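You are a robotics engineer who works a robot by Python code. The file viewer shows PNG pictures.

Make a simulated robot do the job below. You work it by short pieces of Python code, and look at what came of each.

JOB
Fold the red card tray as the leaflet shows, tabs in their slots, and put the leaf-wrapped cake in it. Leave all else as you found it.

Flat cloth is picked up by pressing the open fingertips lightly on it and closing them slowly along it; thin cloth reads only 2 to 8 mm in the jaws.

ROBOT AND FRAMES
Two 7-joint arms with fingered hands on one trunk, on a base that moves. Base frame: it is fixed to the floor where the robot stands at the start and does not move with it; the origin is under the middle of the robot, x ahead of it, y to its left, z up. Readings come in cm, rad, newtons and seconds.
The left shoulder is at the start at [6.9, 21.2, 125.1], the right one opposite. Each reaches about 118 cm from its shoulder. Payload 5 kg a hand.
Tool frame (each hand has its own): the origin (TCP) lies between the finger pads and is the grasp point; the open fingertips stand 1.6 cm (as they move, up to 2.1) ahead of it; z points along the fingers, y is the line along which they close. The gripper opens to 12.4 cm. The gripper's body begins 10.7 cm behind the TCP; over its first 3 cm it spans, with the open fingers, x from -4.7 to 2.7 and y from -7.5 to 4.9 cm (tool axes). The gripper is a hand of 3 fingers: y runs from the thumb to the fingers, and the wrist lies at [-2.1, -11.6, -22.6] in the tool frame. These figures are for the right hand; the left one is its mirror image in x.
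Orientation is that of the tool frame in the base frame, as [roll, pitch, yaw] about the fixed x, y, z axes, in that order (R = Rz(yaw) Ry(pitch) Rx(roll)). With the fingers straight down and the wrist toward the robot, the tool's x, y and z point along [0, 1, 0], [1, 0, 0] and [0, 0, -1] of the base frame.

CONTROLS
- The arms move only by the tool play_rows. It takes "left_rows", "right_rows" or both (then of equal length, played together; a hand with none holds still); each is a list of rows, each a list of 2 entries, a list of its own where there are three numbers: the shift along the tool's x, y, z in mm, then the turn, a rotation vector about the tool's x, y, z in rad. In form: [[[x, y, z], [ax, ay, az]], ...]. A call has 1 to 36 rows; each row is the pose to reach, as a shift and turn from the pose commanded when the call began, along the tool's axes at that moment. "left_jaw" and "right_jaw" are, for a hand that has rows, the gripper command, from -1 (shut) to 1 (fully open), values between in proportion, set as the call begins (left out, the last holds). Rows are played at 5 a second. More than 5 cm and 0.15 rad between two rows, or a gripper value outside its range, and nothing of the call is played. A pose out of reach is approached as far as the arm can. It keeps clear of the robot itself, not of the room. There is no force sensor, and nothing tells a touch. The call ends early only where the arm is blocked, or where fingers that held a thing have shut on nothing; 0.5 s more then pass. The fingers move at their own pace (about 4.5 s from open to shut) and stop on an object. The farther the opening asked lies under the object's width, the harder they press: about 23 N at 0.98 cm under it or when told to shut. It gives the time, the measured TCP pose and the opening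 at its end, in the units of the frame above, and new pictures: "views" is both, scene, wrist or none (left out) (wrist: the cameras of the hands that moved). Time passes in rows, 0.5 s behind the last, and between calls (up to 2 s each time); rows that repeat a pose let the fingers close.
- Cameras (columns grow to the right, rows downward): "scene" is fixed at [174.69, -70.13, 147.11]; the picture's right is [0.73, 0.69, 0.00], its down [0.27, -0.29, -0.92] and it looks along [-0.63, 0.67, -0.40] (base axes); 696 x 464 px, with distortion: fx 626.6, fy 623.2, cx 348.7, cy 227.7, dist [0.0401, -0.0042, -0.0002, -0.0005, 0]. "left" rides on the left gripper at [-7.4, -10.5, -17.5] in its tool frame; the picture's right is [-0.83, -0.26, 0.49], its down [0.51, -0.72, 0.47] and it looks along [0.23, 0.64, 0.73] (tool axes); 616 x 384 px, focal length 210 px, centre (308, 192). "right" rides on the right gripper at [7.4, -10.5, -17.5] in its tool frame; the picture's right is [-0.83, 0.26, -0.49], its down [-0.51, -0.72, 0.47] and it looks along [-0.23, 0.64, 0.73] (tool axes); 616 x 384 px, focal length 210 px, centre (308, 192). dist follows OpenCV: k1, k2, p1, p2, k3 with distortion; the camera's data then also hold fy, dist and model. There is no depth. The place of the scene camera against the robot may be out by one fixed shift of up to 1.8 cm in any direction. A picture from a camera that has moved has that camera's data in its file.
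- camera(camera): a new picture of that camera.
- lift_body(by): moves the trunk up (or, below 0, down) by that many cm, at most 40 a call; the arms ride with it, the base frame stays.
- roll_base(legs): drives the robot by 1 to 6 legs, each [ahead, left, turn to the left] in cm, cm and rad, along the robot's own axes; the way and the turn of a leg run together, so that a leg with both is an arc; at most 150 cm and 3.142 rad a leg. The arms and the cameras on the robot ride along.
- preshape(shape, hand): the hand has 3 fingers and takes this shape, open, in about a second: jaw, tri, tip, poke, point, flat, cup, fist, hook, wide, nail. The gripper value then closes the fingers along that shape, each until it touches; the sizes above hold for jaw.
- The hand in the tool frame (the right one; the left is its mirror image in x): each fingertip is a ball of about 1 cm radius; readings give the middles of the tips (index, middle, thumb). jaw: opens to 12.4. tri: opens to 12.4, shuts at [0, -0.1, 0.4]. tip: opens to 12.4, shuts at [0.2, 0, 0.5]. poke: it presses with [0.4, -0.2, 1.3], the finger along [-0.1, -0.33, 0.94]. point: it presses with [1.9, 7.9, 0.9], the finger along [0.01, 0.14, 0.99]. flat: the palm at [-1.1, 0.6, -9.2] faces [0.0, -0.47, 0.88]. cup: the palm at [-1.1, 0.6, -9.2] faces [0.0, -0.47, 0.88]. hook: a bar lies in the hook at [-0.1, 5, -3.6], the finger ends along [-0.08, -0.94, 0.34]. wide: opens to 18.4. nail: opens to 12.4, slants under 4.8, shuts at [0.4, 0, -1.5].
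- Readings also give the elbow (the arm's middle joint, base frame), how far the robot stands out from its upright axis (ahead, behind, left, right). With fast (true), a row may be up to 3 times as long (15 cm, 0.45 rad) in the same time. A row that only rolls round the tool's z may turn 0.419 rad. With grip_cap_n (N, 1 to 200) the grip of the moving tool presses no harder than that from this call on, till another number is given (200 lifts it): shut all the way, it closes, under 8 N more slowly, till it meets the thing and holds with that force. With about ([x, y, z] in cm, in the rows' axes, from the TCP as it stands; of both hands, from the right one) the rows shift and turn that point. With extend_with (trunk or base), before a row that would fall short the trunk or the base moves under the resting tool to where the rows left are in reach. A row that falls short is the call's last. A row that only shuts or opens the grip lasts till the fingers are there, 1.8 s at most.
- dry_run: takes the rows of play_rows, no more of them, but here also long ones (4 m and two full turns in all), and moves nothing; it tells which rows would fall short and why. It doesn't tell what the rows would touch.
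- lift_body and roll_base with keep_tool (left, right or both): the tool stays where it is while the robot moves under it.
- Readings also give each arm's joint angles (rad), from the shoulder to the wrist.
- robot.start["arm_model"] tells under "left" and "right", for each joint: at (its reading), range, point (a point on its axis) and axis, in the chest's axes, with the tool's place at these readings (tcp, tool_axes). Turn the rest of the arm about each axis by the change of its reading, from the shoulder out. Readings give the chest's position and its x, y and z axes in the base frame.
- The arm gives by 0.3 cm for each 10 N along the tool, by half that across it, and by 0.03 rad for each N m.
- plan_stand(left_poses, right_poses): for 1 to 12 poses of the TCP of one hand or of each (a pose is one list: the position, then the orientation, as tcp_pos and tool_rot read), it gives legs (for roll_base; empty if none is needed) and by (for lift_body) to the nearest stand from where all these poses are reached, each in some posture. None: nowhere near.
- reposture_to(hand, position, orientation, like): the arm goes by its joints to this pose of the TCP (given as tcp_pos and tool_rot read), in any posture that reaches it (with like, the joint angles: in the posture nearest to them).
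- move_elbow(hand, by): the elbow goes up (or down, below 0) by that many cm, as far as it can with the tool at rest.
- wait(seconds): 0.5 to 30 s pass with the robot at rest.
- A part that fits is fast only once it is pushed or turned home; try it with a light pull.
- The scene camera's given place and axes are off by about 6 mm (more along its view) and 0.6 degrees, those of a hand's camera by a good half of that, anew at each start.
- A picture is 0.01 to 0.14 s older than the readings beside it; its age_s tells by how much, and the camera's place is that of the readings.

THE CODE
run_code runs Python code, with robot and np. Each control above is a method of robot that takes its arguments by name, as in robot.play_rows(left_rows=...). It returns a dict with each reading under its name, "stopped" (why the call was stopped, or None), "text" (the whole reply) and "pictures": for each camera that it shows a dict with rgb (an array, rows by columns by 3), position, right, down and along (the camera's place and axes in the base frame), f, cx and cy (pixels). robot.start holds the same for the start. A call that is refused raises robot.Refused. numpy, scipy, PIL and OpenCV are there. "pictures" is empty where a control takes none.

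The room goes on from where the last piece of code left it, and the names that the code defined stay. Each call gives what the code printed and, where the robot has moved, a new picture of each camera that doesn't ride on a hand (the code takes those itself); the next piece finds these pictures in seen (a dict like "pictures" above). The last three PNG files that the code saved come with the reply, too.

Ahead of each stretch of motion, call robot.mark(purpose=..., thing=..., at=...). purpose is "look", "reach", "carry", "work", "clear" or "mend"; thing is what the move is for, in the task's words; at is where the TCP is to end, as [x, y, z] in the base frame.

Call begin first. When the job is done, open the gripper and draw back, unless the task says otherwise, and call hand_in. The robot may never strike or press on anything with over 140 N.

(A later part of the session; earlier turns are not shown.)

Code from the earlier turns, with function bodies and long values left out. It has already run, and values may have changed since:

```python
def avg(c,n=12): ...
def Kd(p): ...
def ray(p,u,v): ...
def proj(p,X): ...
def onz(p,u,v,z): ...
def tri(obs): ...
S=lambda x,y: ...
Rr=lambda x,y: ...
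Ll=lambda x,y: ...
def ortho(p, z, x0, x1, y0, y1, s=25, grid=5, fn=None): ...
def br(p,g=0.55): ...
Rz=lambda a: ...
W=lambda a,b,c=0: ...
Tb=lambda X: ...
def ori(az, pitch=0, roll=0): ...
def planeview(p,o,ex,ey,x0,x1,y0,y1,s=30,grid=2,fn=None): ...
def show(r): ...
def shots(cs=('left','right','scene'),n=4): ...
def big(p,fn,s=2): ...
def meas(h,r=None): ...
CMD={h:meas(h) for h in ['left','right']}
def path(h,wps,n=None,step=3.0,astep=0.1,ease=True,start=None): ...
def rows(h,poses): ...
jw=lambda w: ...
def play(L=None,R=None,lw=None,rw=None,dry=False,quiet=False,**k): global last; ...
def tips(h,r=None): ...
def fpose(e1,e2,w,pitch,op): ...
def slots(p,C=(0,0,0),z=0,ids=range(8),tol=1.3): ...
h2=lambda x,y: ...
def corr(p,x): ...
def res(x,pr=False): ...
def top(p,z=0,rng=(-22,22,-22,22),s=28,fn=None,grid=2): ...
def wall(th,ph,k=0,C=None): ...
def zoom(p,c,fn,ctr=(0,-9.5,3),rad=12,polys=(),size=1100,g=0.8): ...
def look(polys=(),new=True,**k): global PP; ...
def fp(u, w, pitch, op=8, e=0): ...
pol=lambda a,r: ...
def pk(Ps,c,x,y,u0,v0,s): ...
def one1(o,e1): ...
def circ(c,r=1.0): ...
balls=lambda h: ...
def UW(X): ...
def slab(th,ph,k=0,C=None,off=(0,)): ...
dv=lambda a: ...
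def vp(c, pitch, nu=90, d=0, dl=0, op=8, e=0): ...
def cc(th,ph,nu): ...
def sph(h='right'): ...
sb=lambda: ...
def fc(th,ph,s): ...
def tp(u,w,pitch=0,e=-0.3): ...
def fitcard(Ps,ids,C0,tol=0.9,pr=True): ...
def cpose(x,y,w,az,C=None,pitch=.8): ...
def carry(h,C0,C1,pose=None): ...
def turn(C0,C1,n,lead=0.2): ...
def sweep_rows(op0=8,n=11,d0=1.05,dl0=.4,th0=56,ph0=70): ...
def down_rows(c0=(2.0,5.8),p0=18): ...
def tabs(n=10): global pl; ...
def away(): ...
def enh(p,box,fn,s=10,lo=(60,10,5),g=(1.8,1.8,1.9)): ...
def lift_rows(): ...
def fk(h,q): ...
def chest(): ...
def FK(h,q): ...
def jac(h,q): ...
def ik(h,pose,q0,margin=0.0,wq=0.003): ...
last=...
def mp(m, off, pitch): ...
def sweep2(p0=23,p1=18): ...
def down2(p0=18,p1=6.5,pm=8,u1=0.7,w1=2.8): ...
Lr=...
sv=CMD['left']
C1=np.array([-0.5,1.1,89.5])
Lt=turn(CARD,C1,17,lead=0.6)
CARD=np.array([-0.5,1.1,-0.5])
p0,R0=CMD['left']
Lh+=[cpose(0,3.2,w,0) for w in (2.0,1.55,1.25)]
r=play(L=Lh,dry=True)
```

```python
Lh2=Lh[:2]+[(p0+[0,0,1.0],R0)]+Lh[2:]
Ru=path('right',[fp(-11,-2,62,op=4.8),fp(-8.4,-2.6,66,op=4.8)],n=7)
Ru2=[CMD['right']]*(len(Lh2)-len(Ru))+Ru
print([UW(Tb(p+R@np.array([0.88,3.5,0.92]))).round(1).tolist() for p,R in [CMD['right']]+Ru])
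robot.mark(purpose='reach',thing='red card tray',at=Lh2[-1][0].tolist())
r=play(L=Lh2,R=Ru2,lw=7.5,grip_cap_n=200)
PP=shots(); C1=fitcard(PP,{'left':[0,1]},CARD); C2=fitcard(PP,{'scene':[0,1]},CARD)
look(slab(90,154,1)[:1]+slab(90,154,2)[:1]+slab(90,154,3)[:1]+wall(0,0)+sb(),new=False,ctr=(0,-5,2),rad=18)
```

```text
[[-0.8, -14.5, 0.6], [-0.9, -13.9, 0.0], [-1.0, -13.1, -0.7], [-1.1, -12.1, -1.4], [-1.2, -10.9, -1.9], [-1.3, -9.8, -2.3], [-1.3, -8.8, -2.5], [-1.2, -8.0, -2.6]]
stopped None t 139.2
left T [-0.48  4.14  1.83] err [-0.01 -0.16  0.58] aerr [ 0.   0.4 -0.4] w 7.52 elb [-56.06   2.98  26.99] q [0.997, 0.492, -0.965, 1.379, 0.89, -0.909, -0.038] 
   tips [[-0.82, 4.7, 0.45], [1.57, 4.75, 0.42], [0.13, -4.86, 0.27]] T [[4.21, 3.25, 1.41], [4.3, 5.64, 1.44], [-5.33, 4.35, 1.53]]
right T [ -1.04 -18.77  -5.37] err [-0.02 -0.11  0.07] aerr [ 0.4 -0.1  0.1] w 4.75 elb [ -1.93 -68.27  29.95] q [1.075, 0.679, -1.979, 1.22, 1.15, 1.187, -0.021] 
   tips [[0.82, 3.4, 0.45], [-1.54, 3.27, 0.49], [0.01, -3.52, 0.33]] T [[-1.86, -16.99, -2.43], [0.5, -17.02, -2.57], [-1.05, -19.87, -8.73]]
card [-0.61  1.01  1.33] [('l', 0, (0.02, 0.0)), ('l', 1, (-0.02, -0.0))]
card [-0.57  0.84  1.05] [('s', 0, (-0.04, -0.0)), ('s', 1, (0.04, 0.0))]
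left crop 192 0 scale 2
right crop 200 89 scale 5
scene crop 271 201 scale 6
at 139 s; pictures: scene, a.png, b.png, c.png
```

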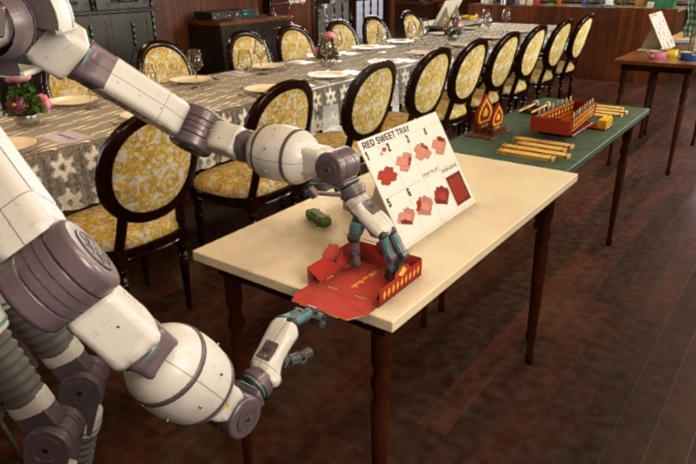

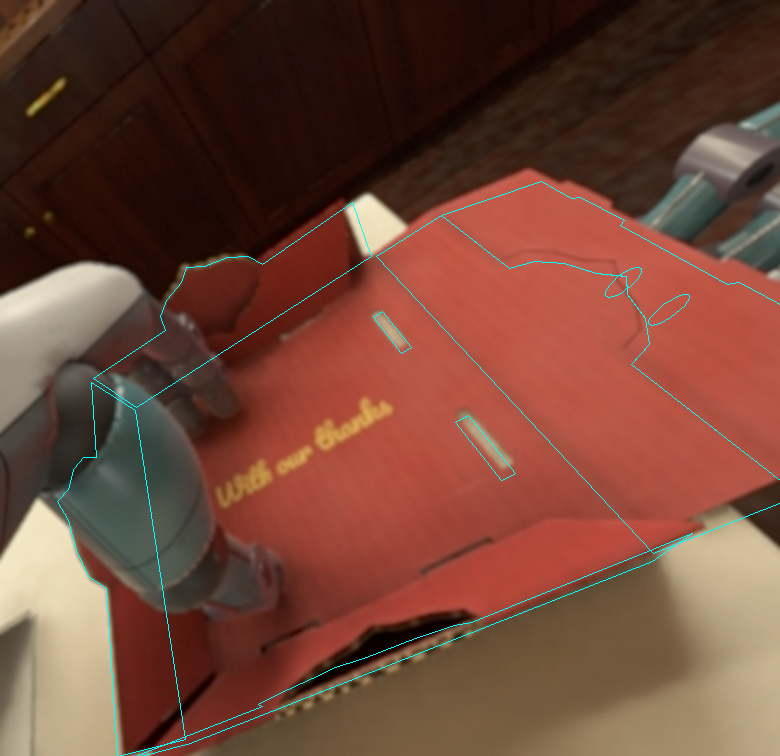

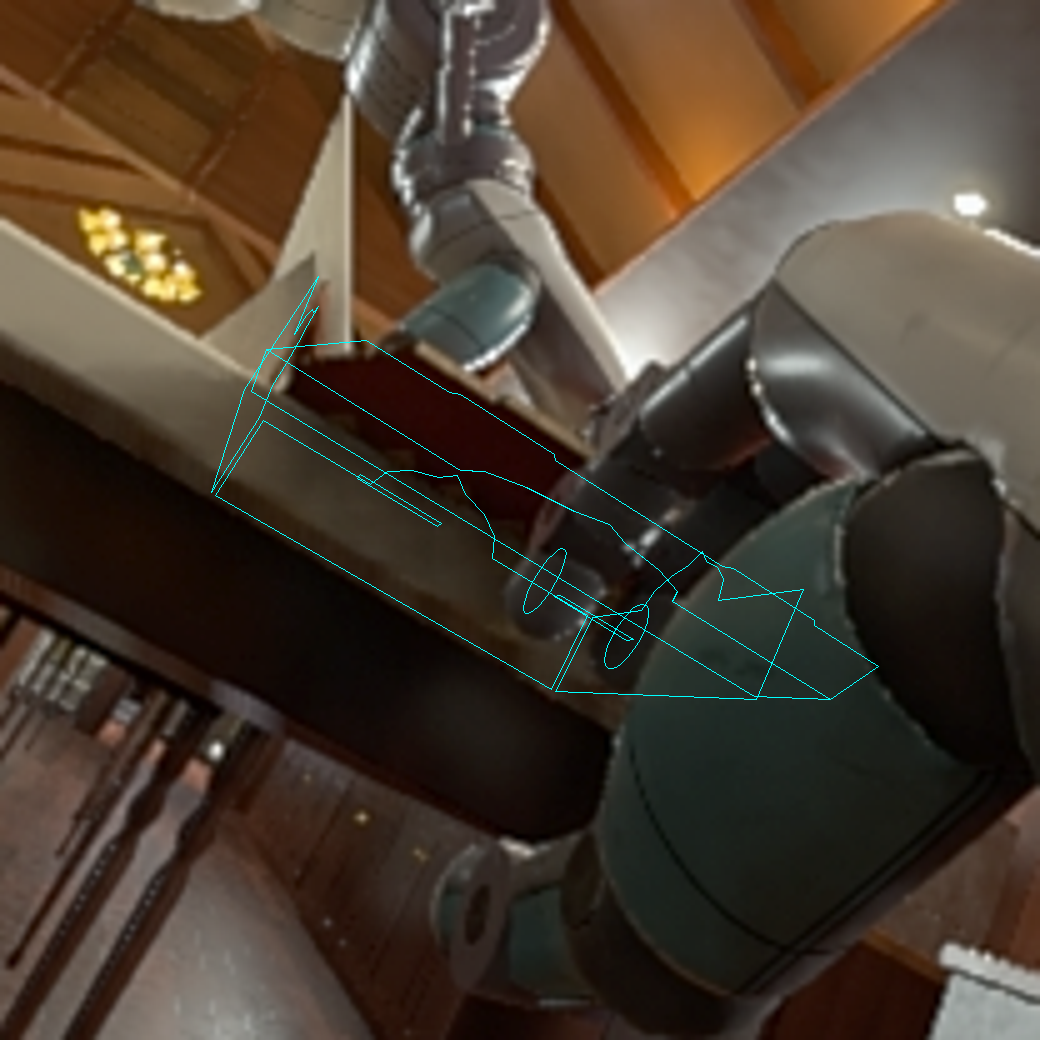

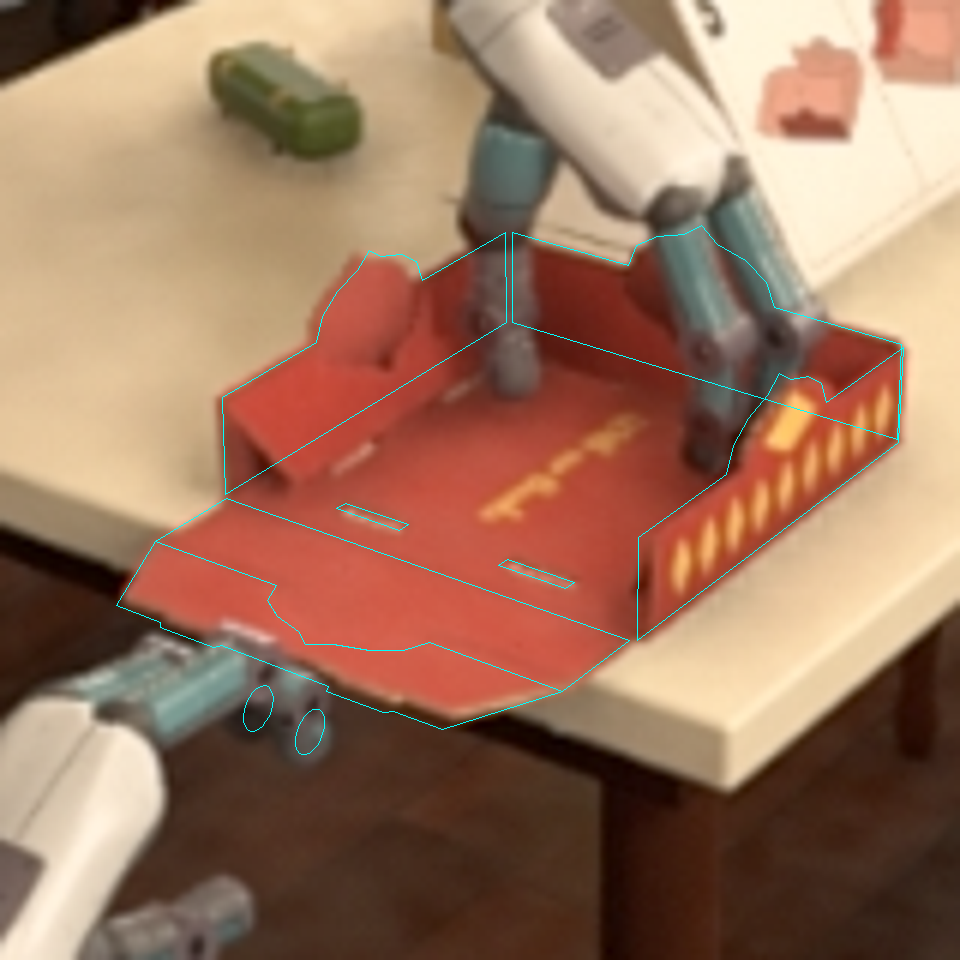

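```python
CARD=np.array([-0.6,0.97,1.2])
qh=np.array([1.92,0.5,-2.5,1.8,2.7,0.4,-0.7])
a,rho,d,dl=82.5,8.7,1.0,.92; nu=a+6
for pt in [13,16,19,22]:
    print('lift',pt,*[np.round(x,3) for x in ik('right',vp(rho*dv(a)+d*dv(nu+90)+dl*dv(nu),pt,nu,d,dl,op=4.8),qh,0.01)])
for pt in [18,22,25,28]:
    print('press',pt,*[np.round(x,3) for x in ik('right',vp(8.0*dv(91),pt,89,1.05,.45,op=4.8),qh,0.01)])
for pt in [3,6,8,10]:
    print('down',pt,*[np.round(x,3) for x in ik('right',tp(1.2,2.45,pt),qh,0.01)])
print(last['chest position'])
```

```text
lift 13 [ 2.01  0.56 -2.52  1.78  2.85  0.17 -0.5 ] 0.0 0.0
lift 16 [ 1.97  0.6  -2.48  1.8   2.85  0.23 -0.55] 0.0 0.0
lift 19 [ 1.93  0.64 -2.44  1.82  2.81  0.3  -0.56] 0.0 0.0
lift 22 [ 1.89  0.67 -2.4   1.84  2.76  0.36 -0.56] 0.0 0.0
press 18 [ 1.96  0.52 -2.56  1.88  2.85  0.59 -0.64] 0.001 0.001
press 22 [ 1.89  0.57 -2.49  1.89  2.78  0.67 -0.68] 0.0 0.0
press 25 [ 1.85  0.6  -2.46  1.9   2.71  0.72 -0.67] 0.0 0.0
press 28 [ 1.8   0.62 -2.43  1.9   2.65  0.78 -0.66] 0.0 0.0
down 3 [ 1.92  0.34 -2.56  1.56  2.85  0.12 -0.95] 0.0 0.0
down 6 [ 1.9   0.37 -2.54  1.58  2.62  0.16 -0.77] 0.0 0.0
down 8 [ 1.88  0.4  -2.5   1.58  2.59  0.17 -0.78] 0.0 0.0
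down 10 [ 1.85  0.43 -2.47  1.59  2.55  0.19 -0.78] 0.0 0.0
[39.43, -31.51, 135.55]
at 139 s; pictures: none, as the robot has not moved
```

```python
def lift2():
    wp=[]
    for a,rho,pt,d,dl in [(-12,8.2,66,0,0),(0,8.0,66,0,0),(20,8.0,60,.15,.12),(45,8.15,44,.55,.5),(65,8.45,28,.85,.82),(82.5,8.7,15.5,1.0,.95)]:
        nu=a+6; wp.append(vp(rho*dv(a)+d*dv(nu+90)+dl*dv(nu),pt,nu,d,dl,op=4.8))
    return path('right',wp,step=1.6,astep=0.115)
Rl=lift2(); r=play(R=Rl,dry=True); print(len(Rl))
if 'every row is in reach' in r['text']:
    robot.mark(purpose='work',thing='red card tray',at=Rl[-1][0].tolist())
    r=play(R=Rl)
    PP=shots(); C1=fitcard(PP,{'left':[0,1]},CARD)
    print([UW(s) for s in sph()])
    look(slab(82,9,C=C1)+wall(0,0,C=C1)[2:]+slab(90,154,1,C=C1)[:1]+sb(),new=False,ctr=(0,-5,3),rad=15)
```

```text
every row is in reach
right fingertips at the last pose, as now bent (base frame): [[88.5, 16.2, 88.0], [90.6, 15.4, 87.0], [87.0, 9.4, 87.3]]
15
stopped None t 142.7
left T [-0.43  4.09  1.84] err [ 0.04 -0.21  0.59] aerr [ 0.   0.3 -0.1] w 7.33 elb [-56.26   2.87  27.08] q [0.993, 0.492, -0.963, 1.381, 0.887, -0.904, -0.033] 
   tips [[-0.82, 4.7, 0.45], [1.49, 4.73, 0.39], [-0.05, -4.78, 0.3]] T [[4.26, 3.22, 1.44], [4.32, 5.53, 1.5], [-5.21, 4.09, 1.49]]
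right T [ -2.01 -12.62  10.  ] err [-0.06 -0.21  0.18] aerr [ 0.3  0.2 -0.1] w 4.77 elb [  6.01 -57.5   62.87] q [2.009, 0.564, -2.548, 1.798, 2.623, 0.227, -0.26] 
   tips [[0.82, 3.4, 0.45], [-1.61, 3.36, 0.47], [0.01, -3.52, 0.33]] T [[-1.29, -9.17, 10.19], [0.69, -10.14, 9.17], [-3.73, -15.65, 9.43]]
card [-0.22  1.03  2.21] [('l', 0, (0.03, 0.0)), ('l', 1, (-0.03, -0.0))]
[array([-0.94, -0.38,  9.87]), array([ 1.02, -1.39,  8.85])]
left crop 214 9 scale 3
right crop 206 116 scale 5
scene crop 285 211 scale 8
at 143 s; pictures: scene, a.png, b.png, c.png
```

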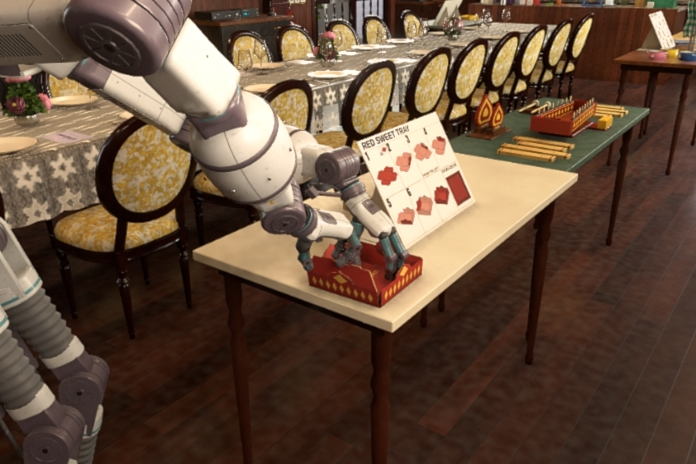

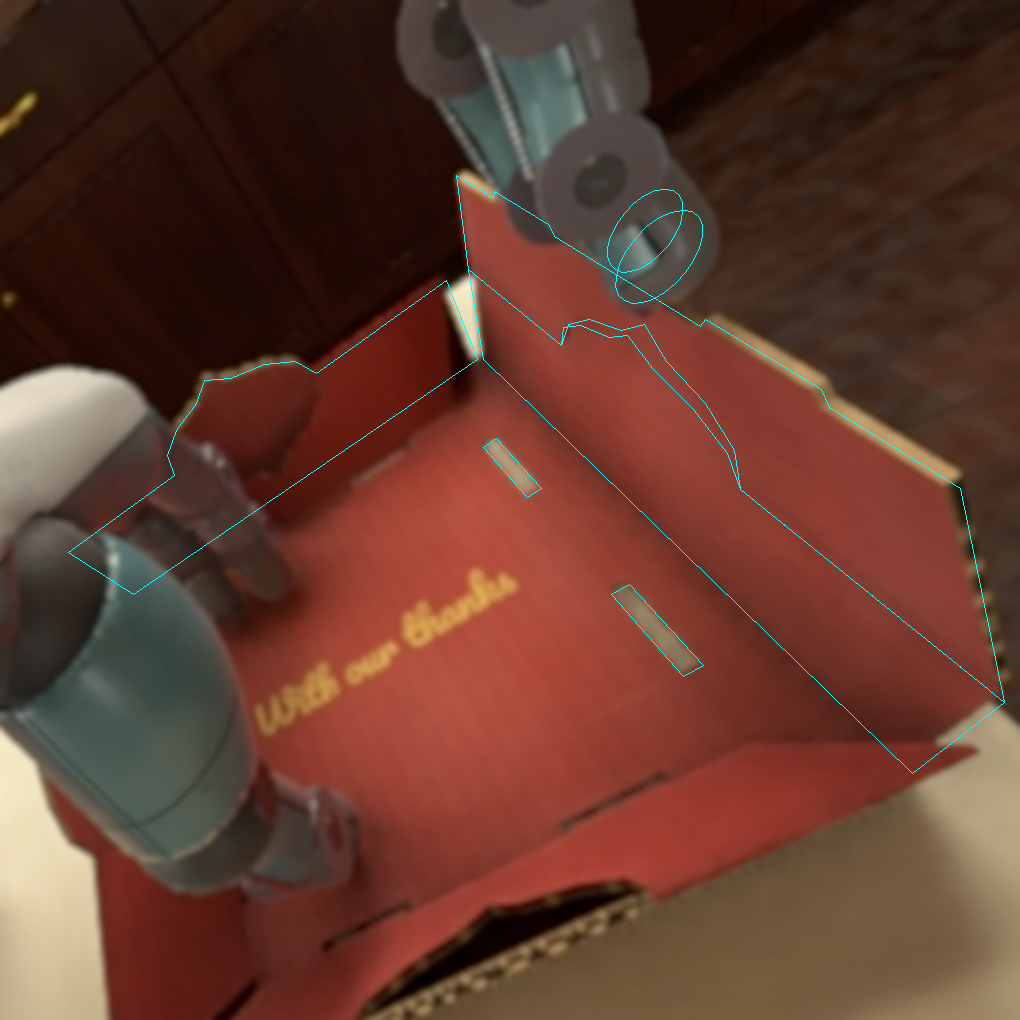

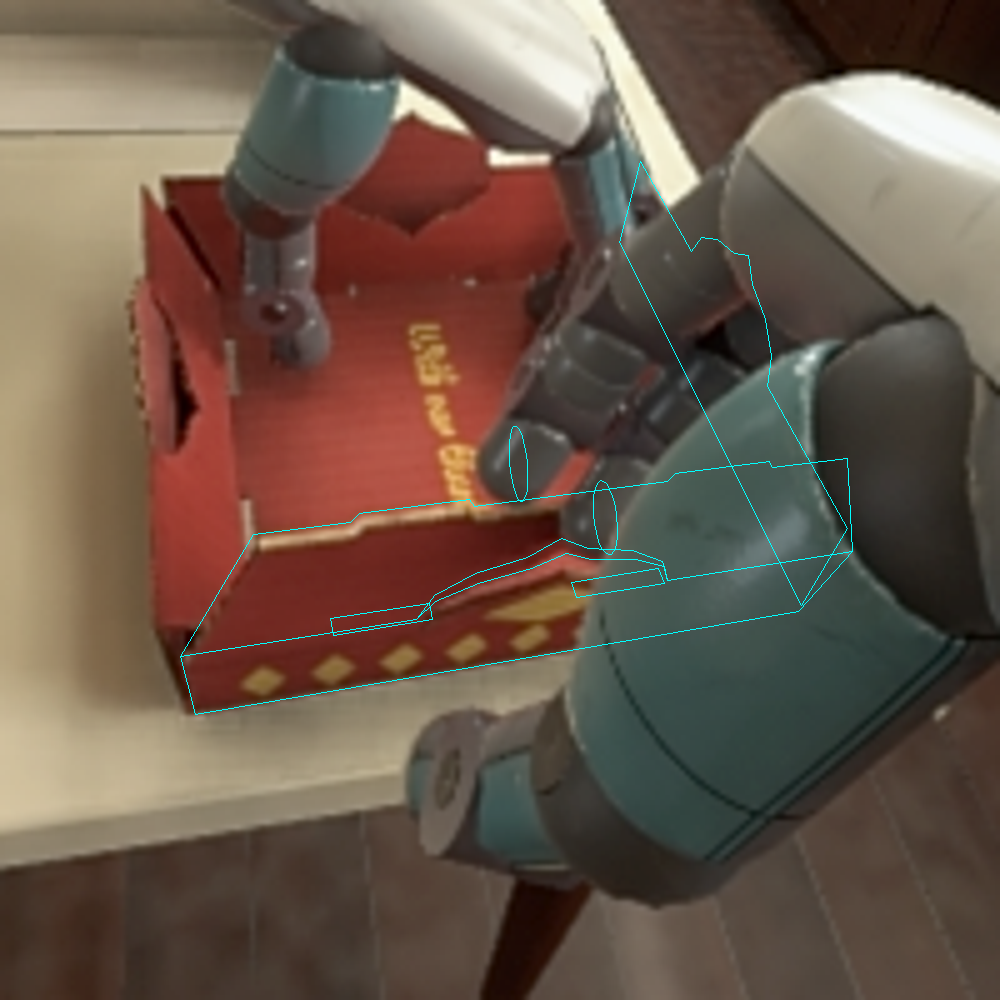

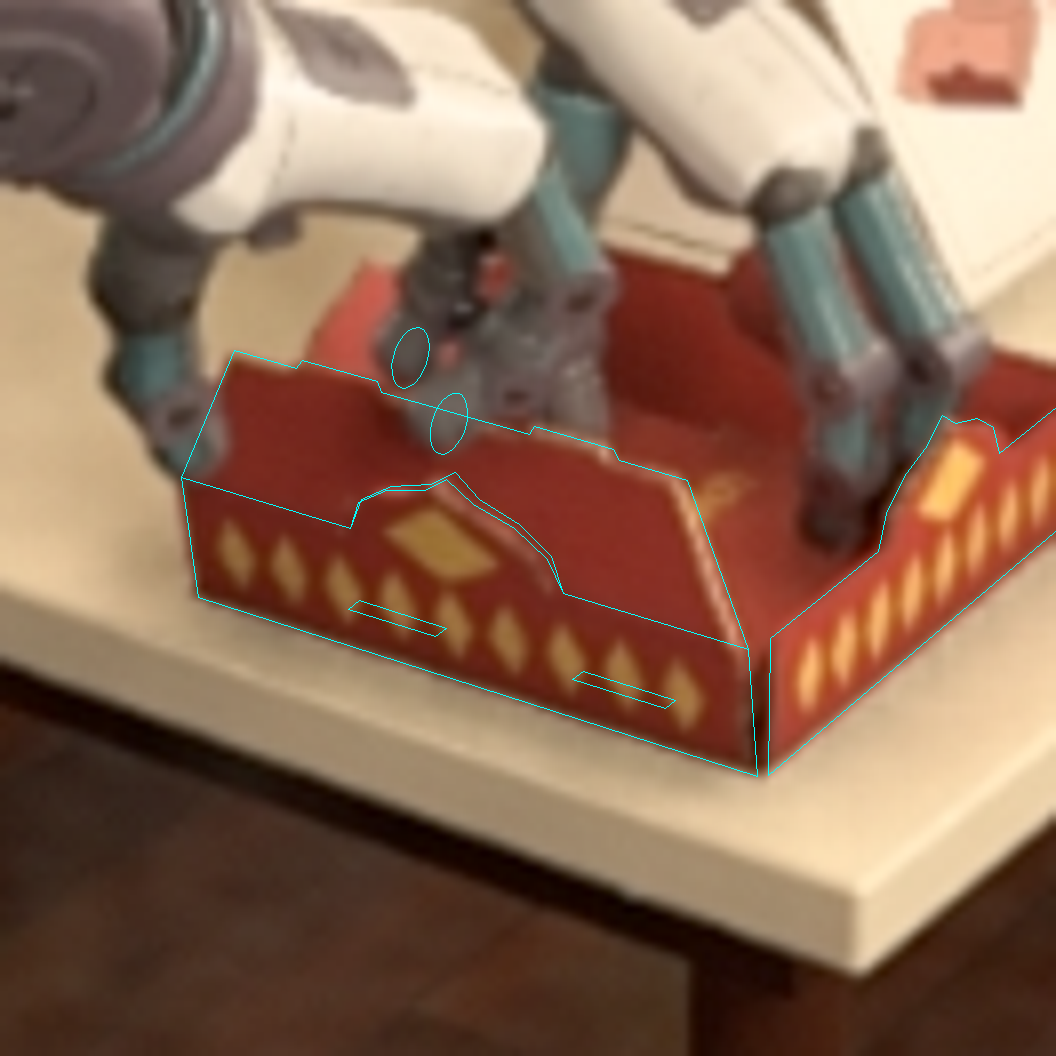

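```python
CARD=np.array([-0.27,1.02,2.1])
Rp=[vp((-0.24,9.5),18,88,1.0,.84,op=4.8,e=-0.3),vp(9.3*dv(88.7),20,88,1.0,.72,op=4.8,e=-0.2)]
Rp+=path('right',[vp(8.3*dv(90.5),21.5,89,1.0,.5,op=4.8,e=-.2),vp(7.7*dv(91),22,89,1.05,.4,op=4.8,e=-.2)],n=6,start=Rp[-1],ease=False)
r=play(R=Rp+sweep2(22)+down2(),dry=True)
if 'every row is in reach' in r['text']:
    robot.mark(purpose='work',thing='red card tray',at=Rp[-1][0].tolist())
    r=play(R=Rp)
    print([UW(s) for s in sph()])
    look(slab(58,63)+wall(0,0)[2:]+sb(),ctr=(0,-6,4),rad=13); C1=fitcard(PP,{'left':[0,1]},CARD)
```

```text
every row is in reach
right fingertips at the last pose, as now bent (base frame): [[88.0, 20.7, 80.7], [90.5, 21.0, 80.7], [90.0, 14.0, 80.1]]
stopped None t 144.8
left T [-0.29  4.18  1.79] err [ 0.18 -0.12  0.54] aerr [-0.1  0.3 -0.2] w 7.51 elb [-56.1    3.07  27.28] q [0.993, 0.492, -0.965, 1.379, 0.888, -0.904, -0.037] 
   tips [[-0.82, 4.7, 0.45], [1.49, 4.73, 0.39], [0.0, -4.89, 0.27]] T [[4.4, 3.3, 1.39], [4.46, 5.61, 1.44], [-5.18, 4.24, 1.47]]
right T [ -1.79 -12.18   7.31] err [ 0.13 -0.16  0.08] aerr [ 0.  0. -0.] w 4.74 elb [  5.97 -56.08  59.16] q [1.915, 0.539, -2.543, 1.888, 2.738, 0.691, -0.62] 
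   tips [[0.77, 3.2, 0.5], [-1.64, 3.39, 0.43], [0.01, -3.52, 0.33]] T [[-1.09, -9.01, 8.04], [1.16, -9.85, 7.75], [-3.35, -14.99, 5.84]]
[array([-1.1 , -0.22,  7.76]), array([ 1.11, -1.14,  7.46])]
left crop 238 10 scale 3
right crop 201 119 scale 5
scene crop 290 217 scale 9
card [-0.32  1.18  2.32] [('l', 0, (0.03, 0.0)), ('l', 1, (-0.03, -0.0))]
at 145 s; pictures: scene, a.png, b.png, c.png
```

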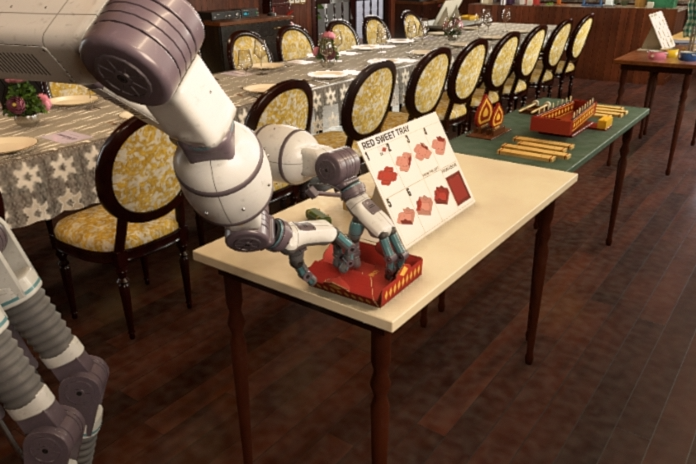

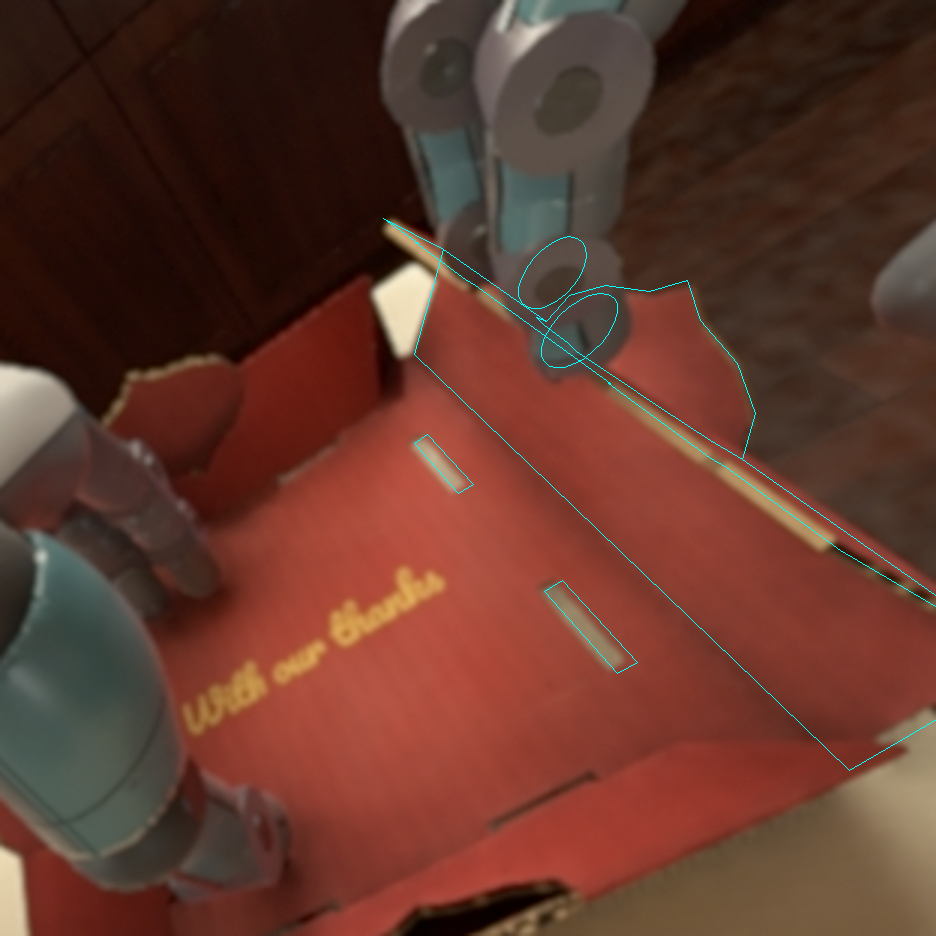

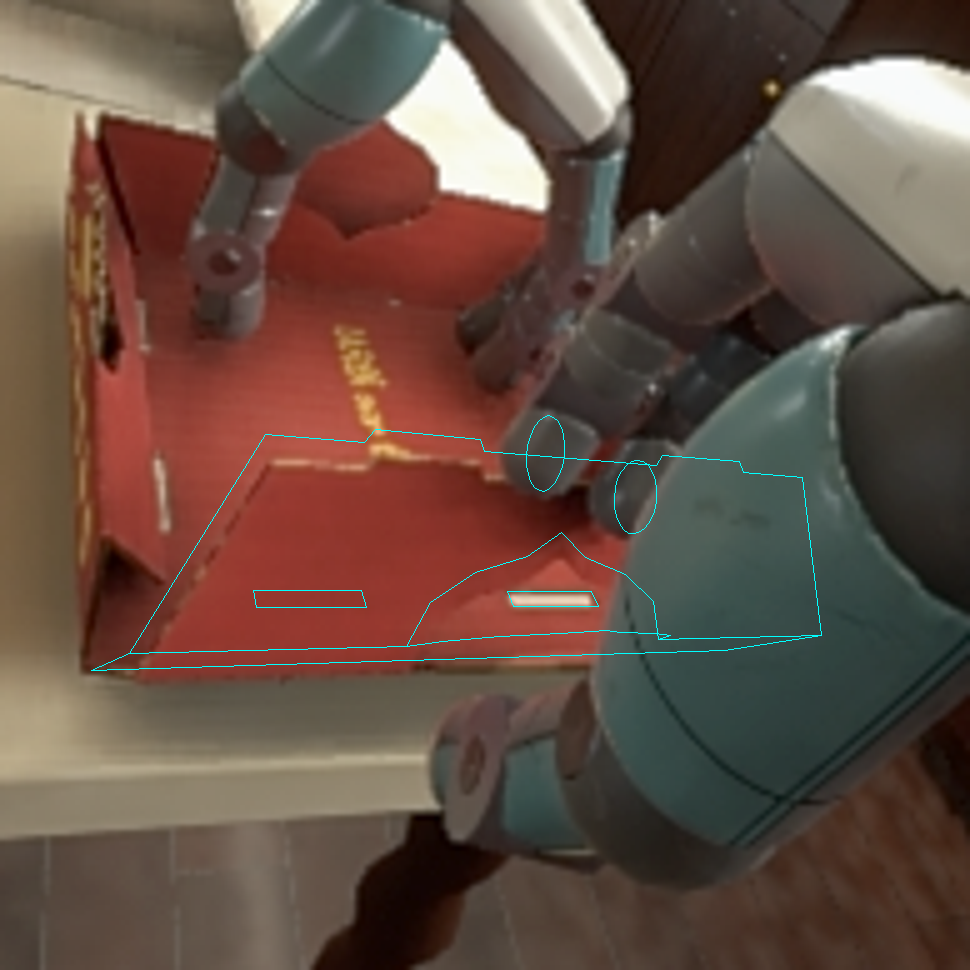

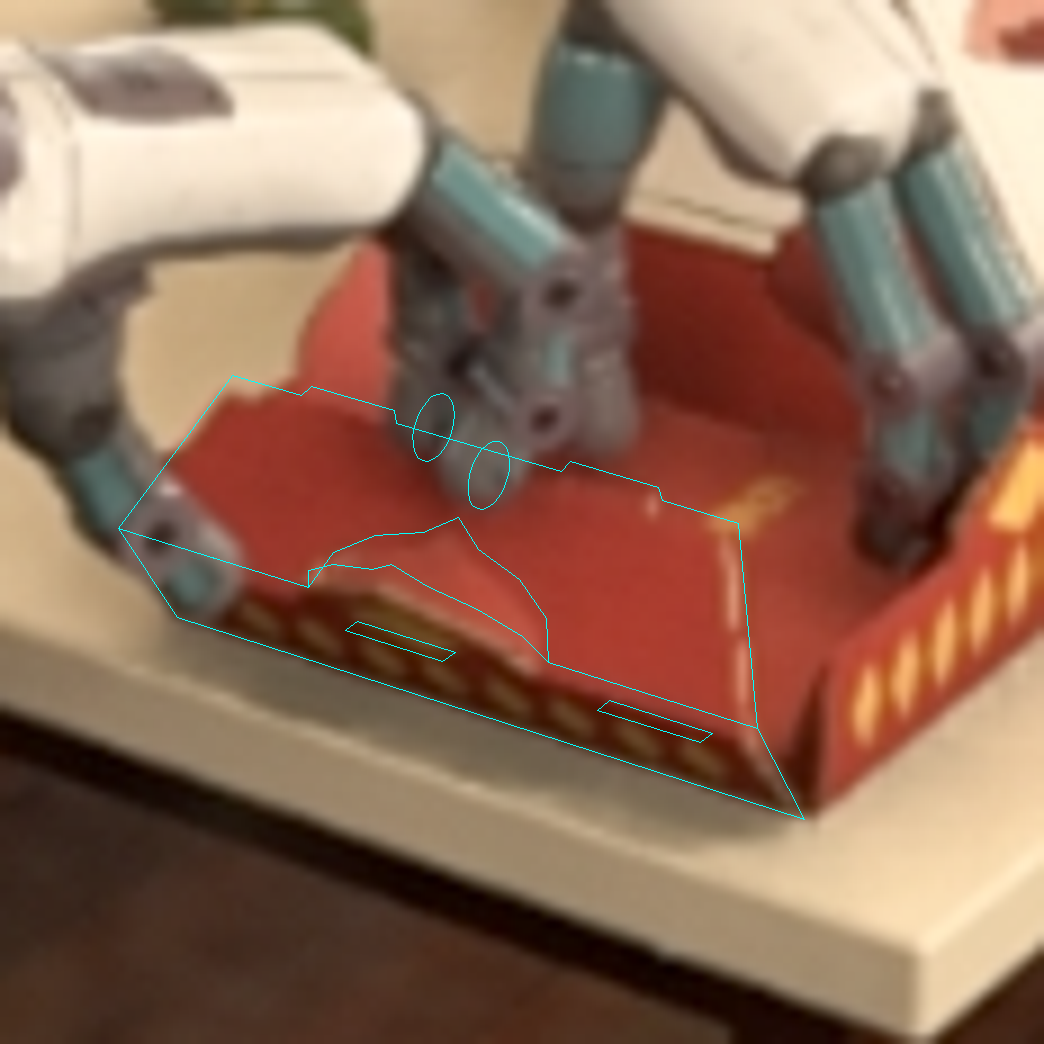

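```python
CARD=np.array([-0.3,1.08,2.2])
def sweep3(p0=22,p1=17):
    W_=[((-0.9,7.0),(0.78,0.55)),((-0.68,6.8),(0.48,0.58)),((-0.3,6.7),(0.26,0.42)),((0.15,6.55),(0.1,0.2)),((0.7,6.33),(0,0)),((1.2,6.05),(0,0)),((1.6,5.78),(0,0)),((1.85,5.55),(0,0))]
    return [mp(m,o,p0+(p1-p0)*(i+1)/len(W_)) for i,(m,o) in enumerate(W_)]
Rs=sweep3()
robot.mark(purpose='work',thing='red card tray',at=Rs[-1][0].tolist())
r=play(R=Rs)
print([UW(s) for s in sph()])
look(slab(65,99)+wall(0,0)[2:]+sb(),ctr=(0,-6,4),rad=13); C1=fitcard(PP,{'left':[0,1]},CARD)
```

```text
stopped None t 147.6
left T [-0.39  4.14  1.82] err [ 0.09 -0.16  0.57] aerr [-0.1  0.5 -0. ] w 7.52 elb [-56.46   3.17  27.19] q [0.997, 0.492, -0.965, 1.382, 0.885, -0.911, -0.03] 
   tips [[-0.82, 4.7, 0.45], [1.44, 4.78, 0.45], [-0.03, -4.93, 0.41]] T [[4.31, 3.28, 1.39], [4.41, 5.54, 1.39], [-5.31, 4.16, 1.39]]
right T [ -0.13 -10.32   5.26] err [ 0.05 -0.11 -0.14] aerr [ 0.1 -0.1 -0. ] w 4.78 elb [  6.24 -58.77  55.17] q [1.819, 0.604, -2.375, 1.689, 2.288, 0.225, -0.689] 
   tips [[0.82, 3.34, 0.51], [-1.5, 3.4, 0.53], [0.01, -3.52, 0.33]] T [[-1.08, -7.01, 5.75], [1.24, -6.86, 5.75], [-0.01, -13.58, 3.91]]
[array([-1.09,  1.72,  5.45]), array([1.23, 1.78, 5.45])]
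left crop 239 13 scale 3
right crop 204 110 scale 5
scene crop 290 217 scale 9
card [-0.57  0.85  5.57] [('l', 0, (-0.17, -0.01)), ('l', 1, (0.17, 0.01))]
at 148 s; pictures: scene, a.png, b.png, c.png
```

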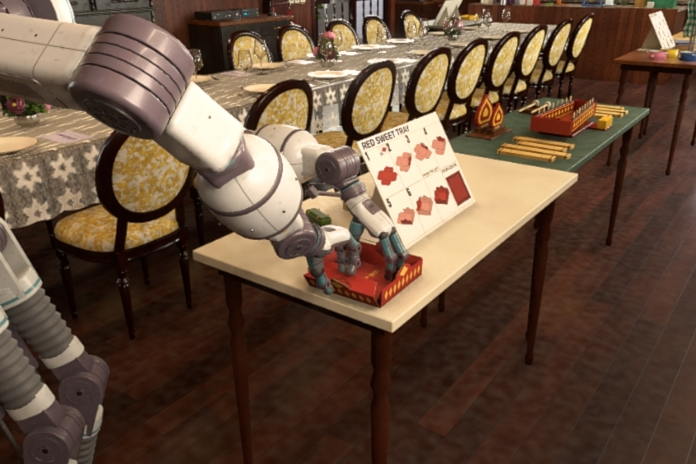

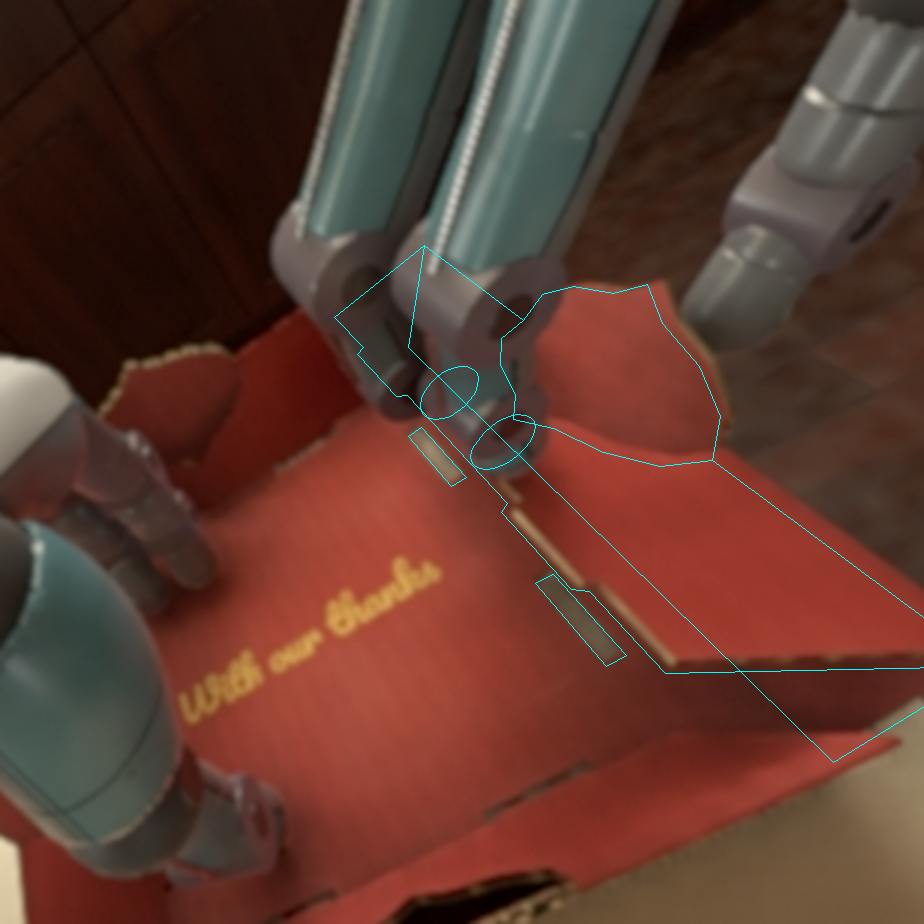

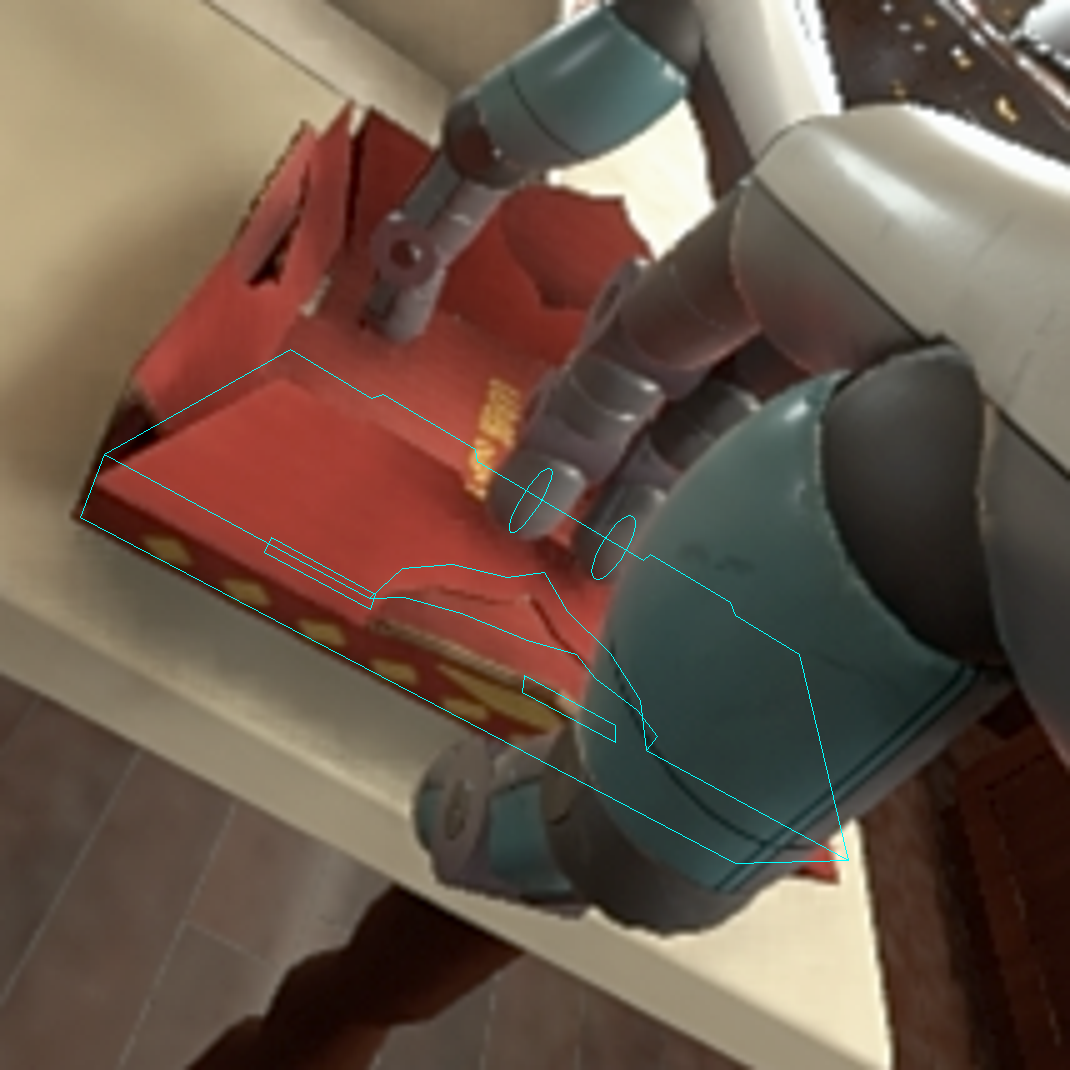

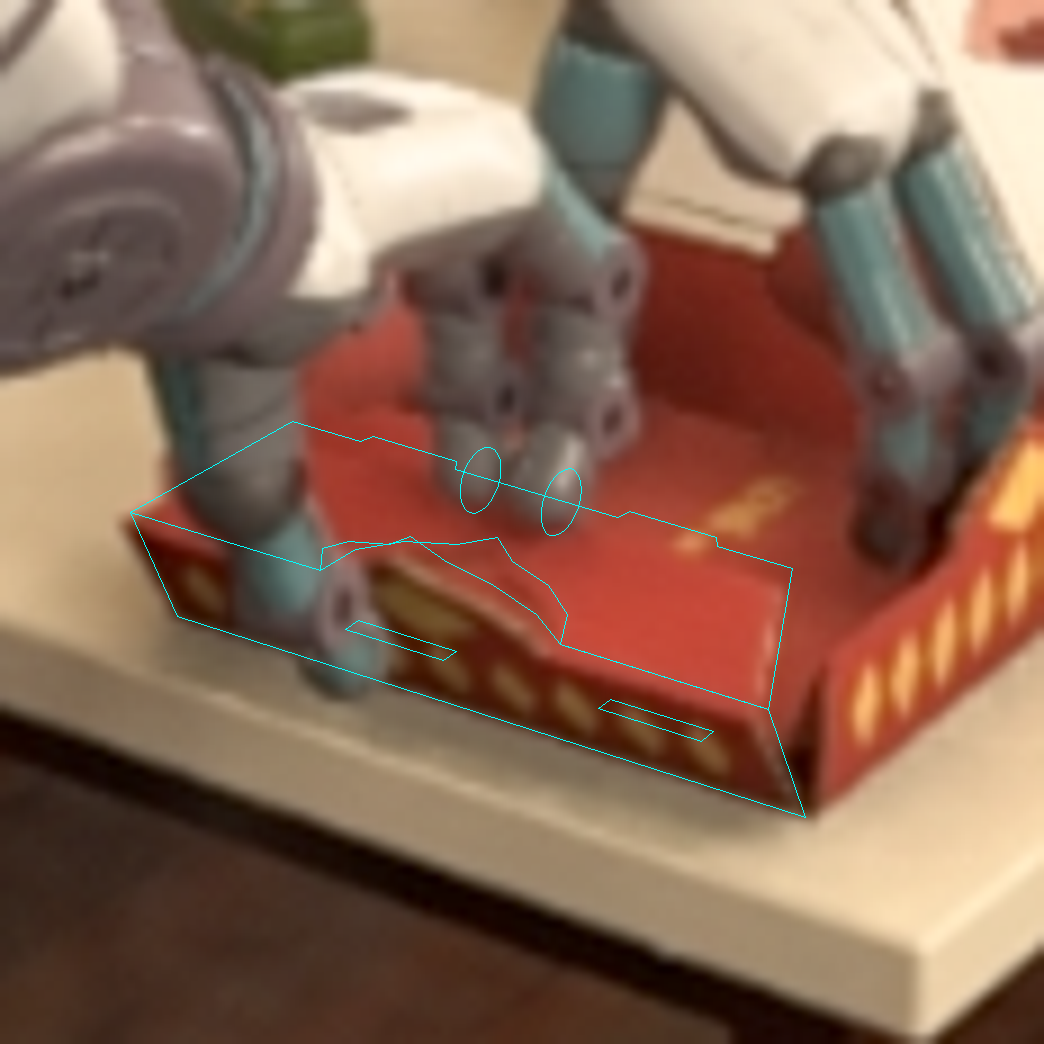

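```python
def down3(p0=17,p1=5,pm=7.5,u1=0.7,w1=2.8):
    L=[vp(c,p0+(pm-p0)*t,op=4.8-2.6*t) for c,t in zip([(1.85,5.28),(1.87,5.02),(1.95,4.77),(2.07,4.52),(2.2,4.25)],np.arange(1,6)/5)]
    return L+path('right',[tp(u1,w1,p1)],n=5,start=L[-1],ease=False)
Rd=down3()
r=play(R=Rd+[tp(0.98,2.45,5)],dry=True)
if 'every row is in reach' in r['text']:
    robot.mark(purpose='work',thing='red card tray',at=Rd[-1][0].tolist())
    r=play(R=Rd,rw=2.1,grip_cap_n=12)
    print([UW(s) for s in sph()],UW(tips('right')[2]))
    look(slab(80,143)+wall(0,0)[2:]+sb(),ctr=(0,-6,3),rad=12)
```

```text
every row is in reach
right fingertips at the last pose, as now bent (base frame): [[88.0, 20.9, 80.2], [90.3, 21.4, 80.2], [89.9, 14.4, 79.8]]
stopped None t 150.1
left T [-0.43  4.15  1.86] err [ 0.05 -0.15  0.61] aerr [-0.1  0.5 -0.1] w 7.65 elb [-56.05   3.15  27.34] q [0.997, 0.492, -0.965, 1.382, 0.887, -0.913, -0.031] 
   tips [[-0.82, 4.7, 0.45], [1.63, 4.71, 0.43], [-0.03, -4.76, 0.43]] T [[4.27, 3.28, 1.43], [4.3, 5.73, 1.45], [-5.18, 4.17, 1.41]]
right T [-0.38 -7.84  2.88] err [-0.12 -0.11  0.08] aerr [0.1 0.  0. ] w 1.92 elb [  3.52 -47.84  59.52] q [1.927, 0.358, -2.566, 1.576, 2.498, 0.14, -0.632] 
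   tips [[0.71, 1.81, 0.38], [-1.49, 1.83, 0.42], [-0.13, -1.98, 0.31]] T [[-1.16, -6.03, 2.66], [1.04, -5.92, 2.62], [-0.17, -9.77, 2.4]]
[array([-1.13,  2.63,  2.31]), array([1.07, 2.66, 2.27])] [-0.29 -1.35  2.4 ]
left crop 259 35 scale 4
right crop 204 109 scale 4
scene crop 295 226 scale 10
at 151 s; pictures: scene, a.png, b.png, c.png
```

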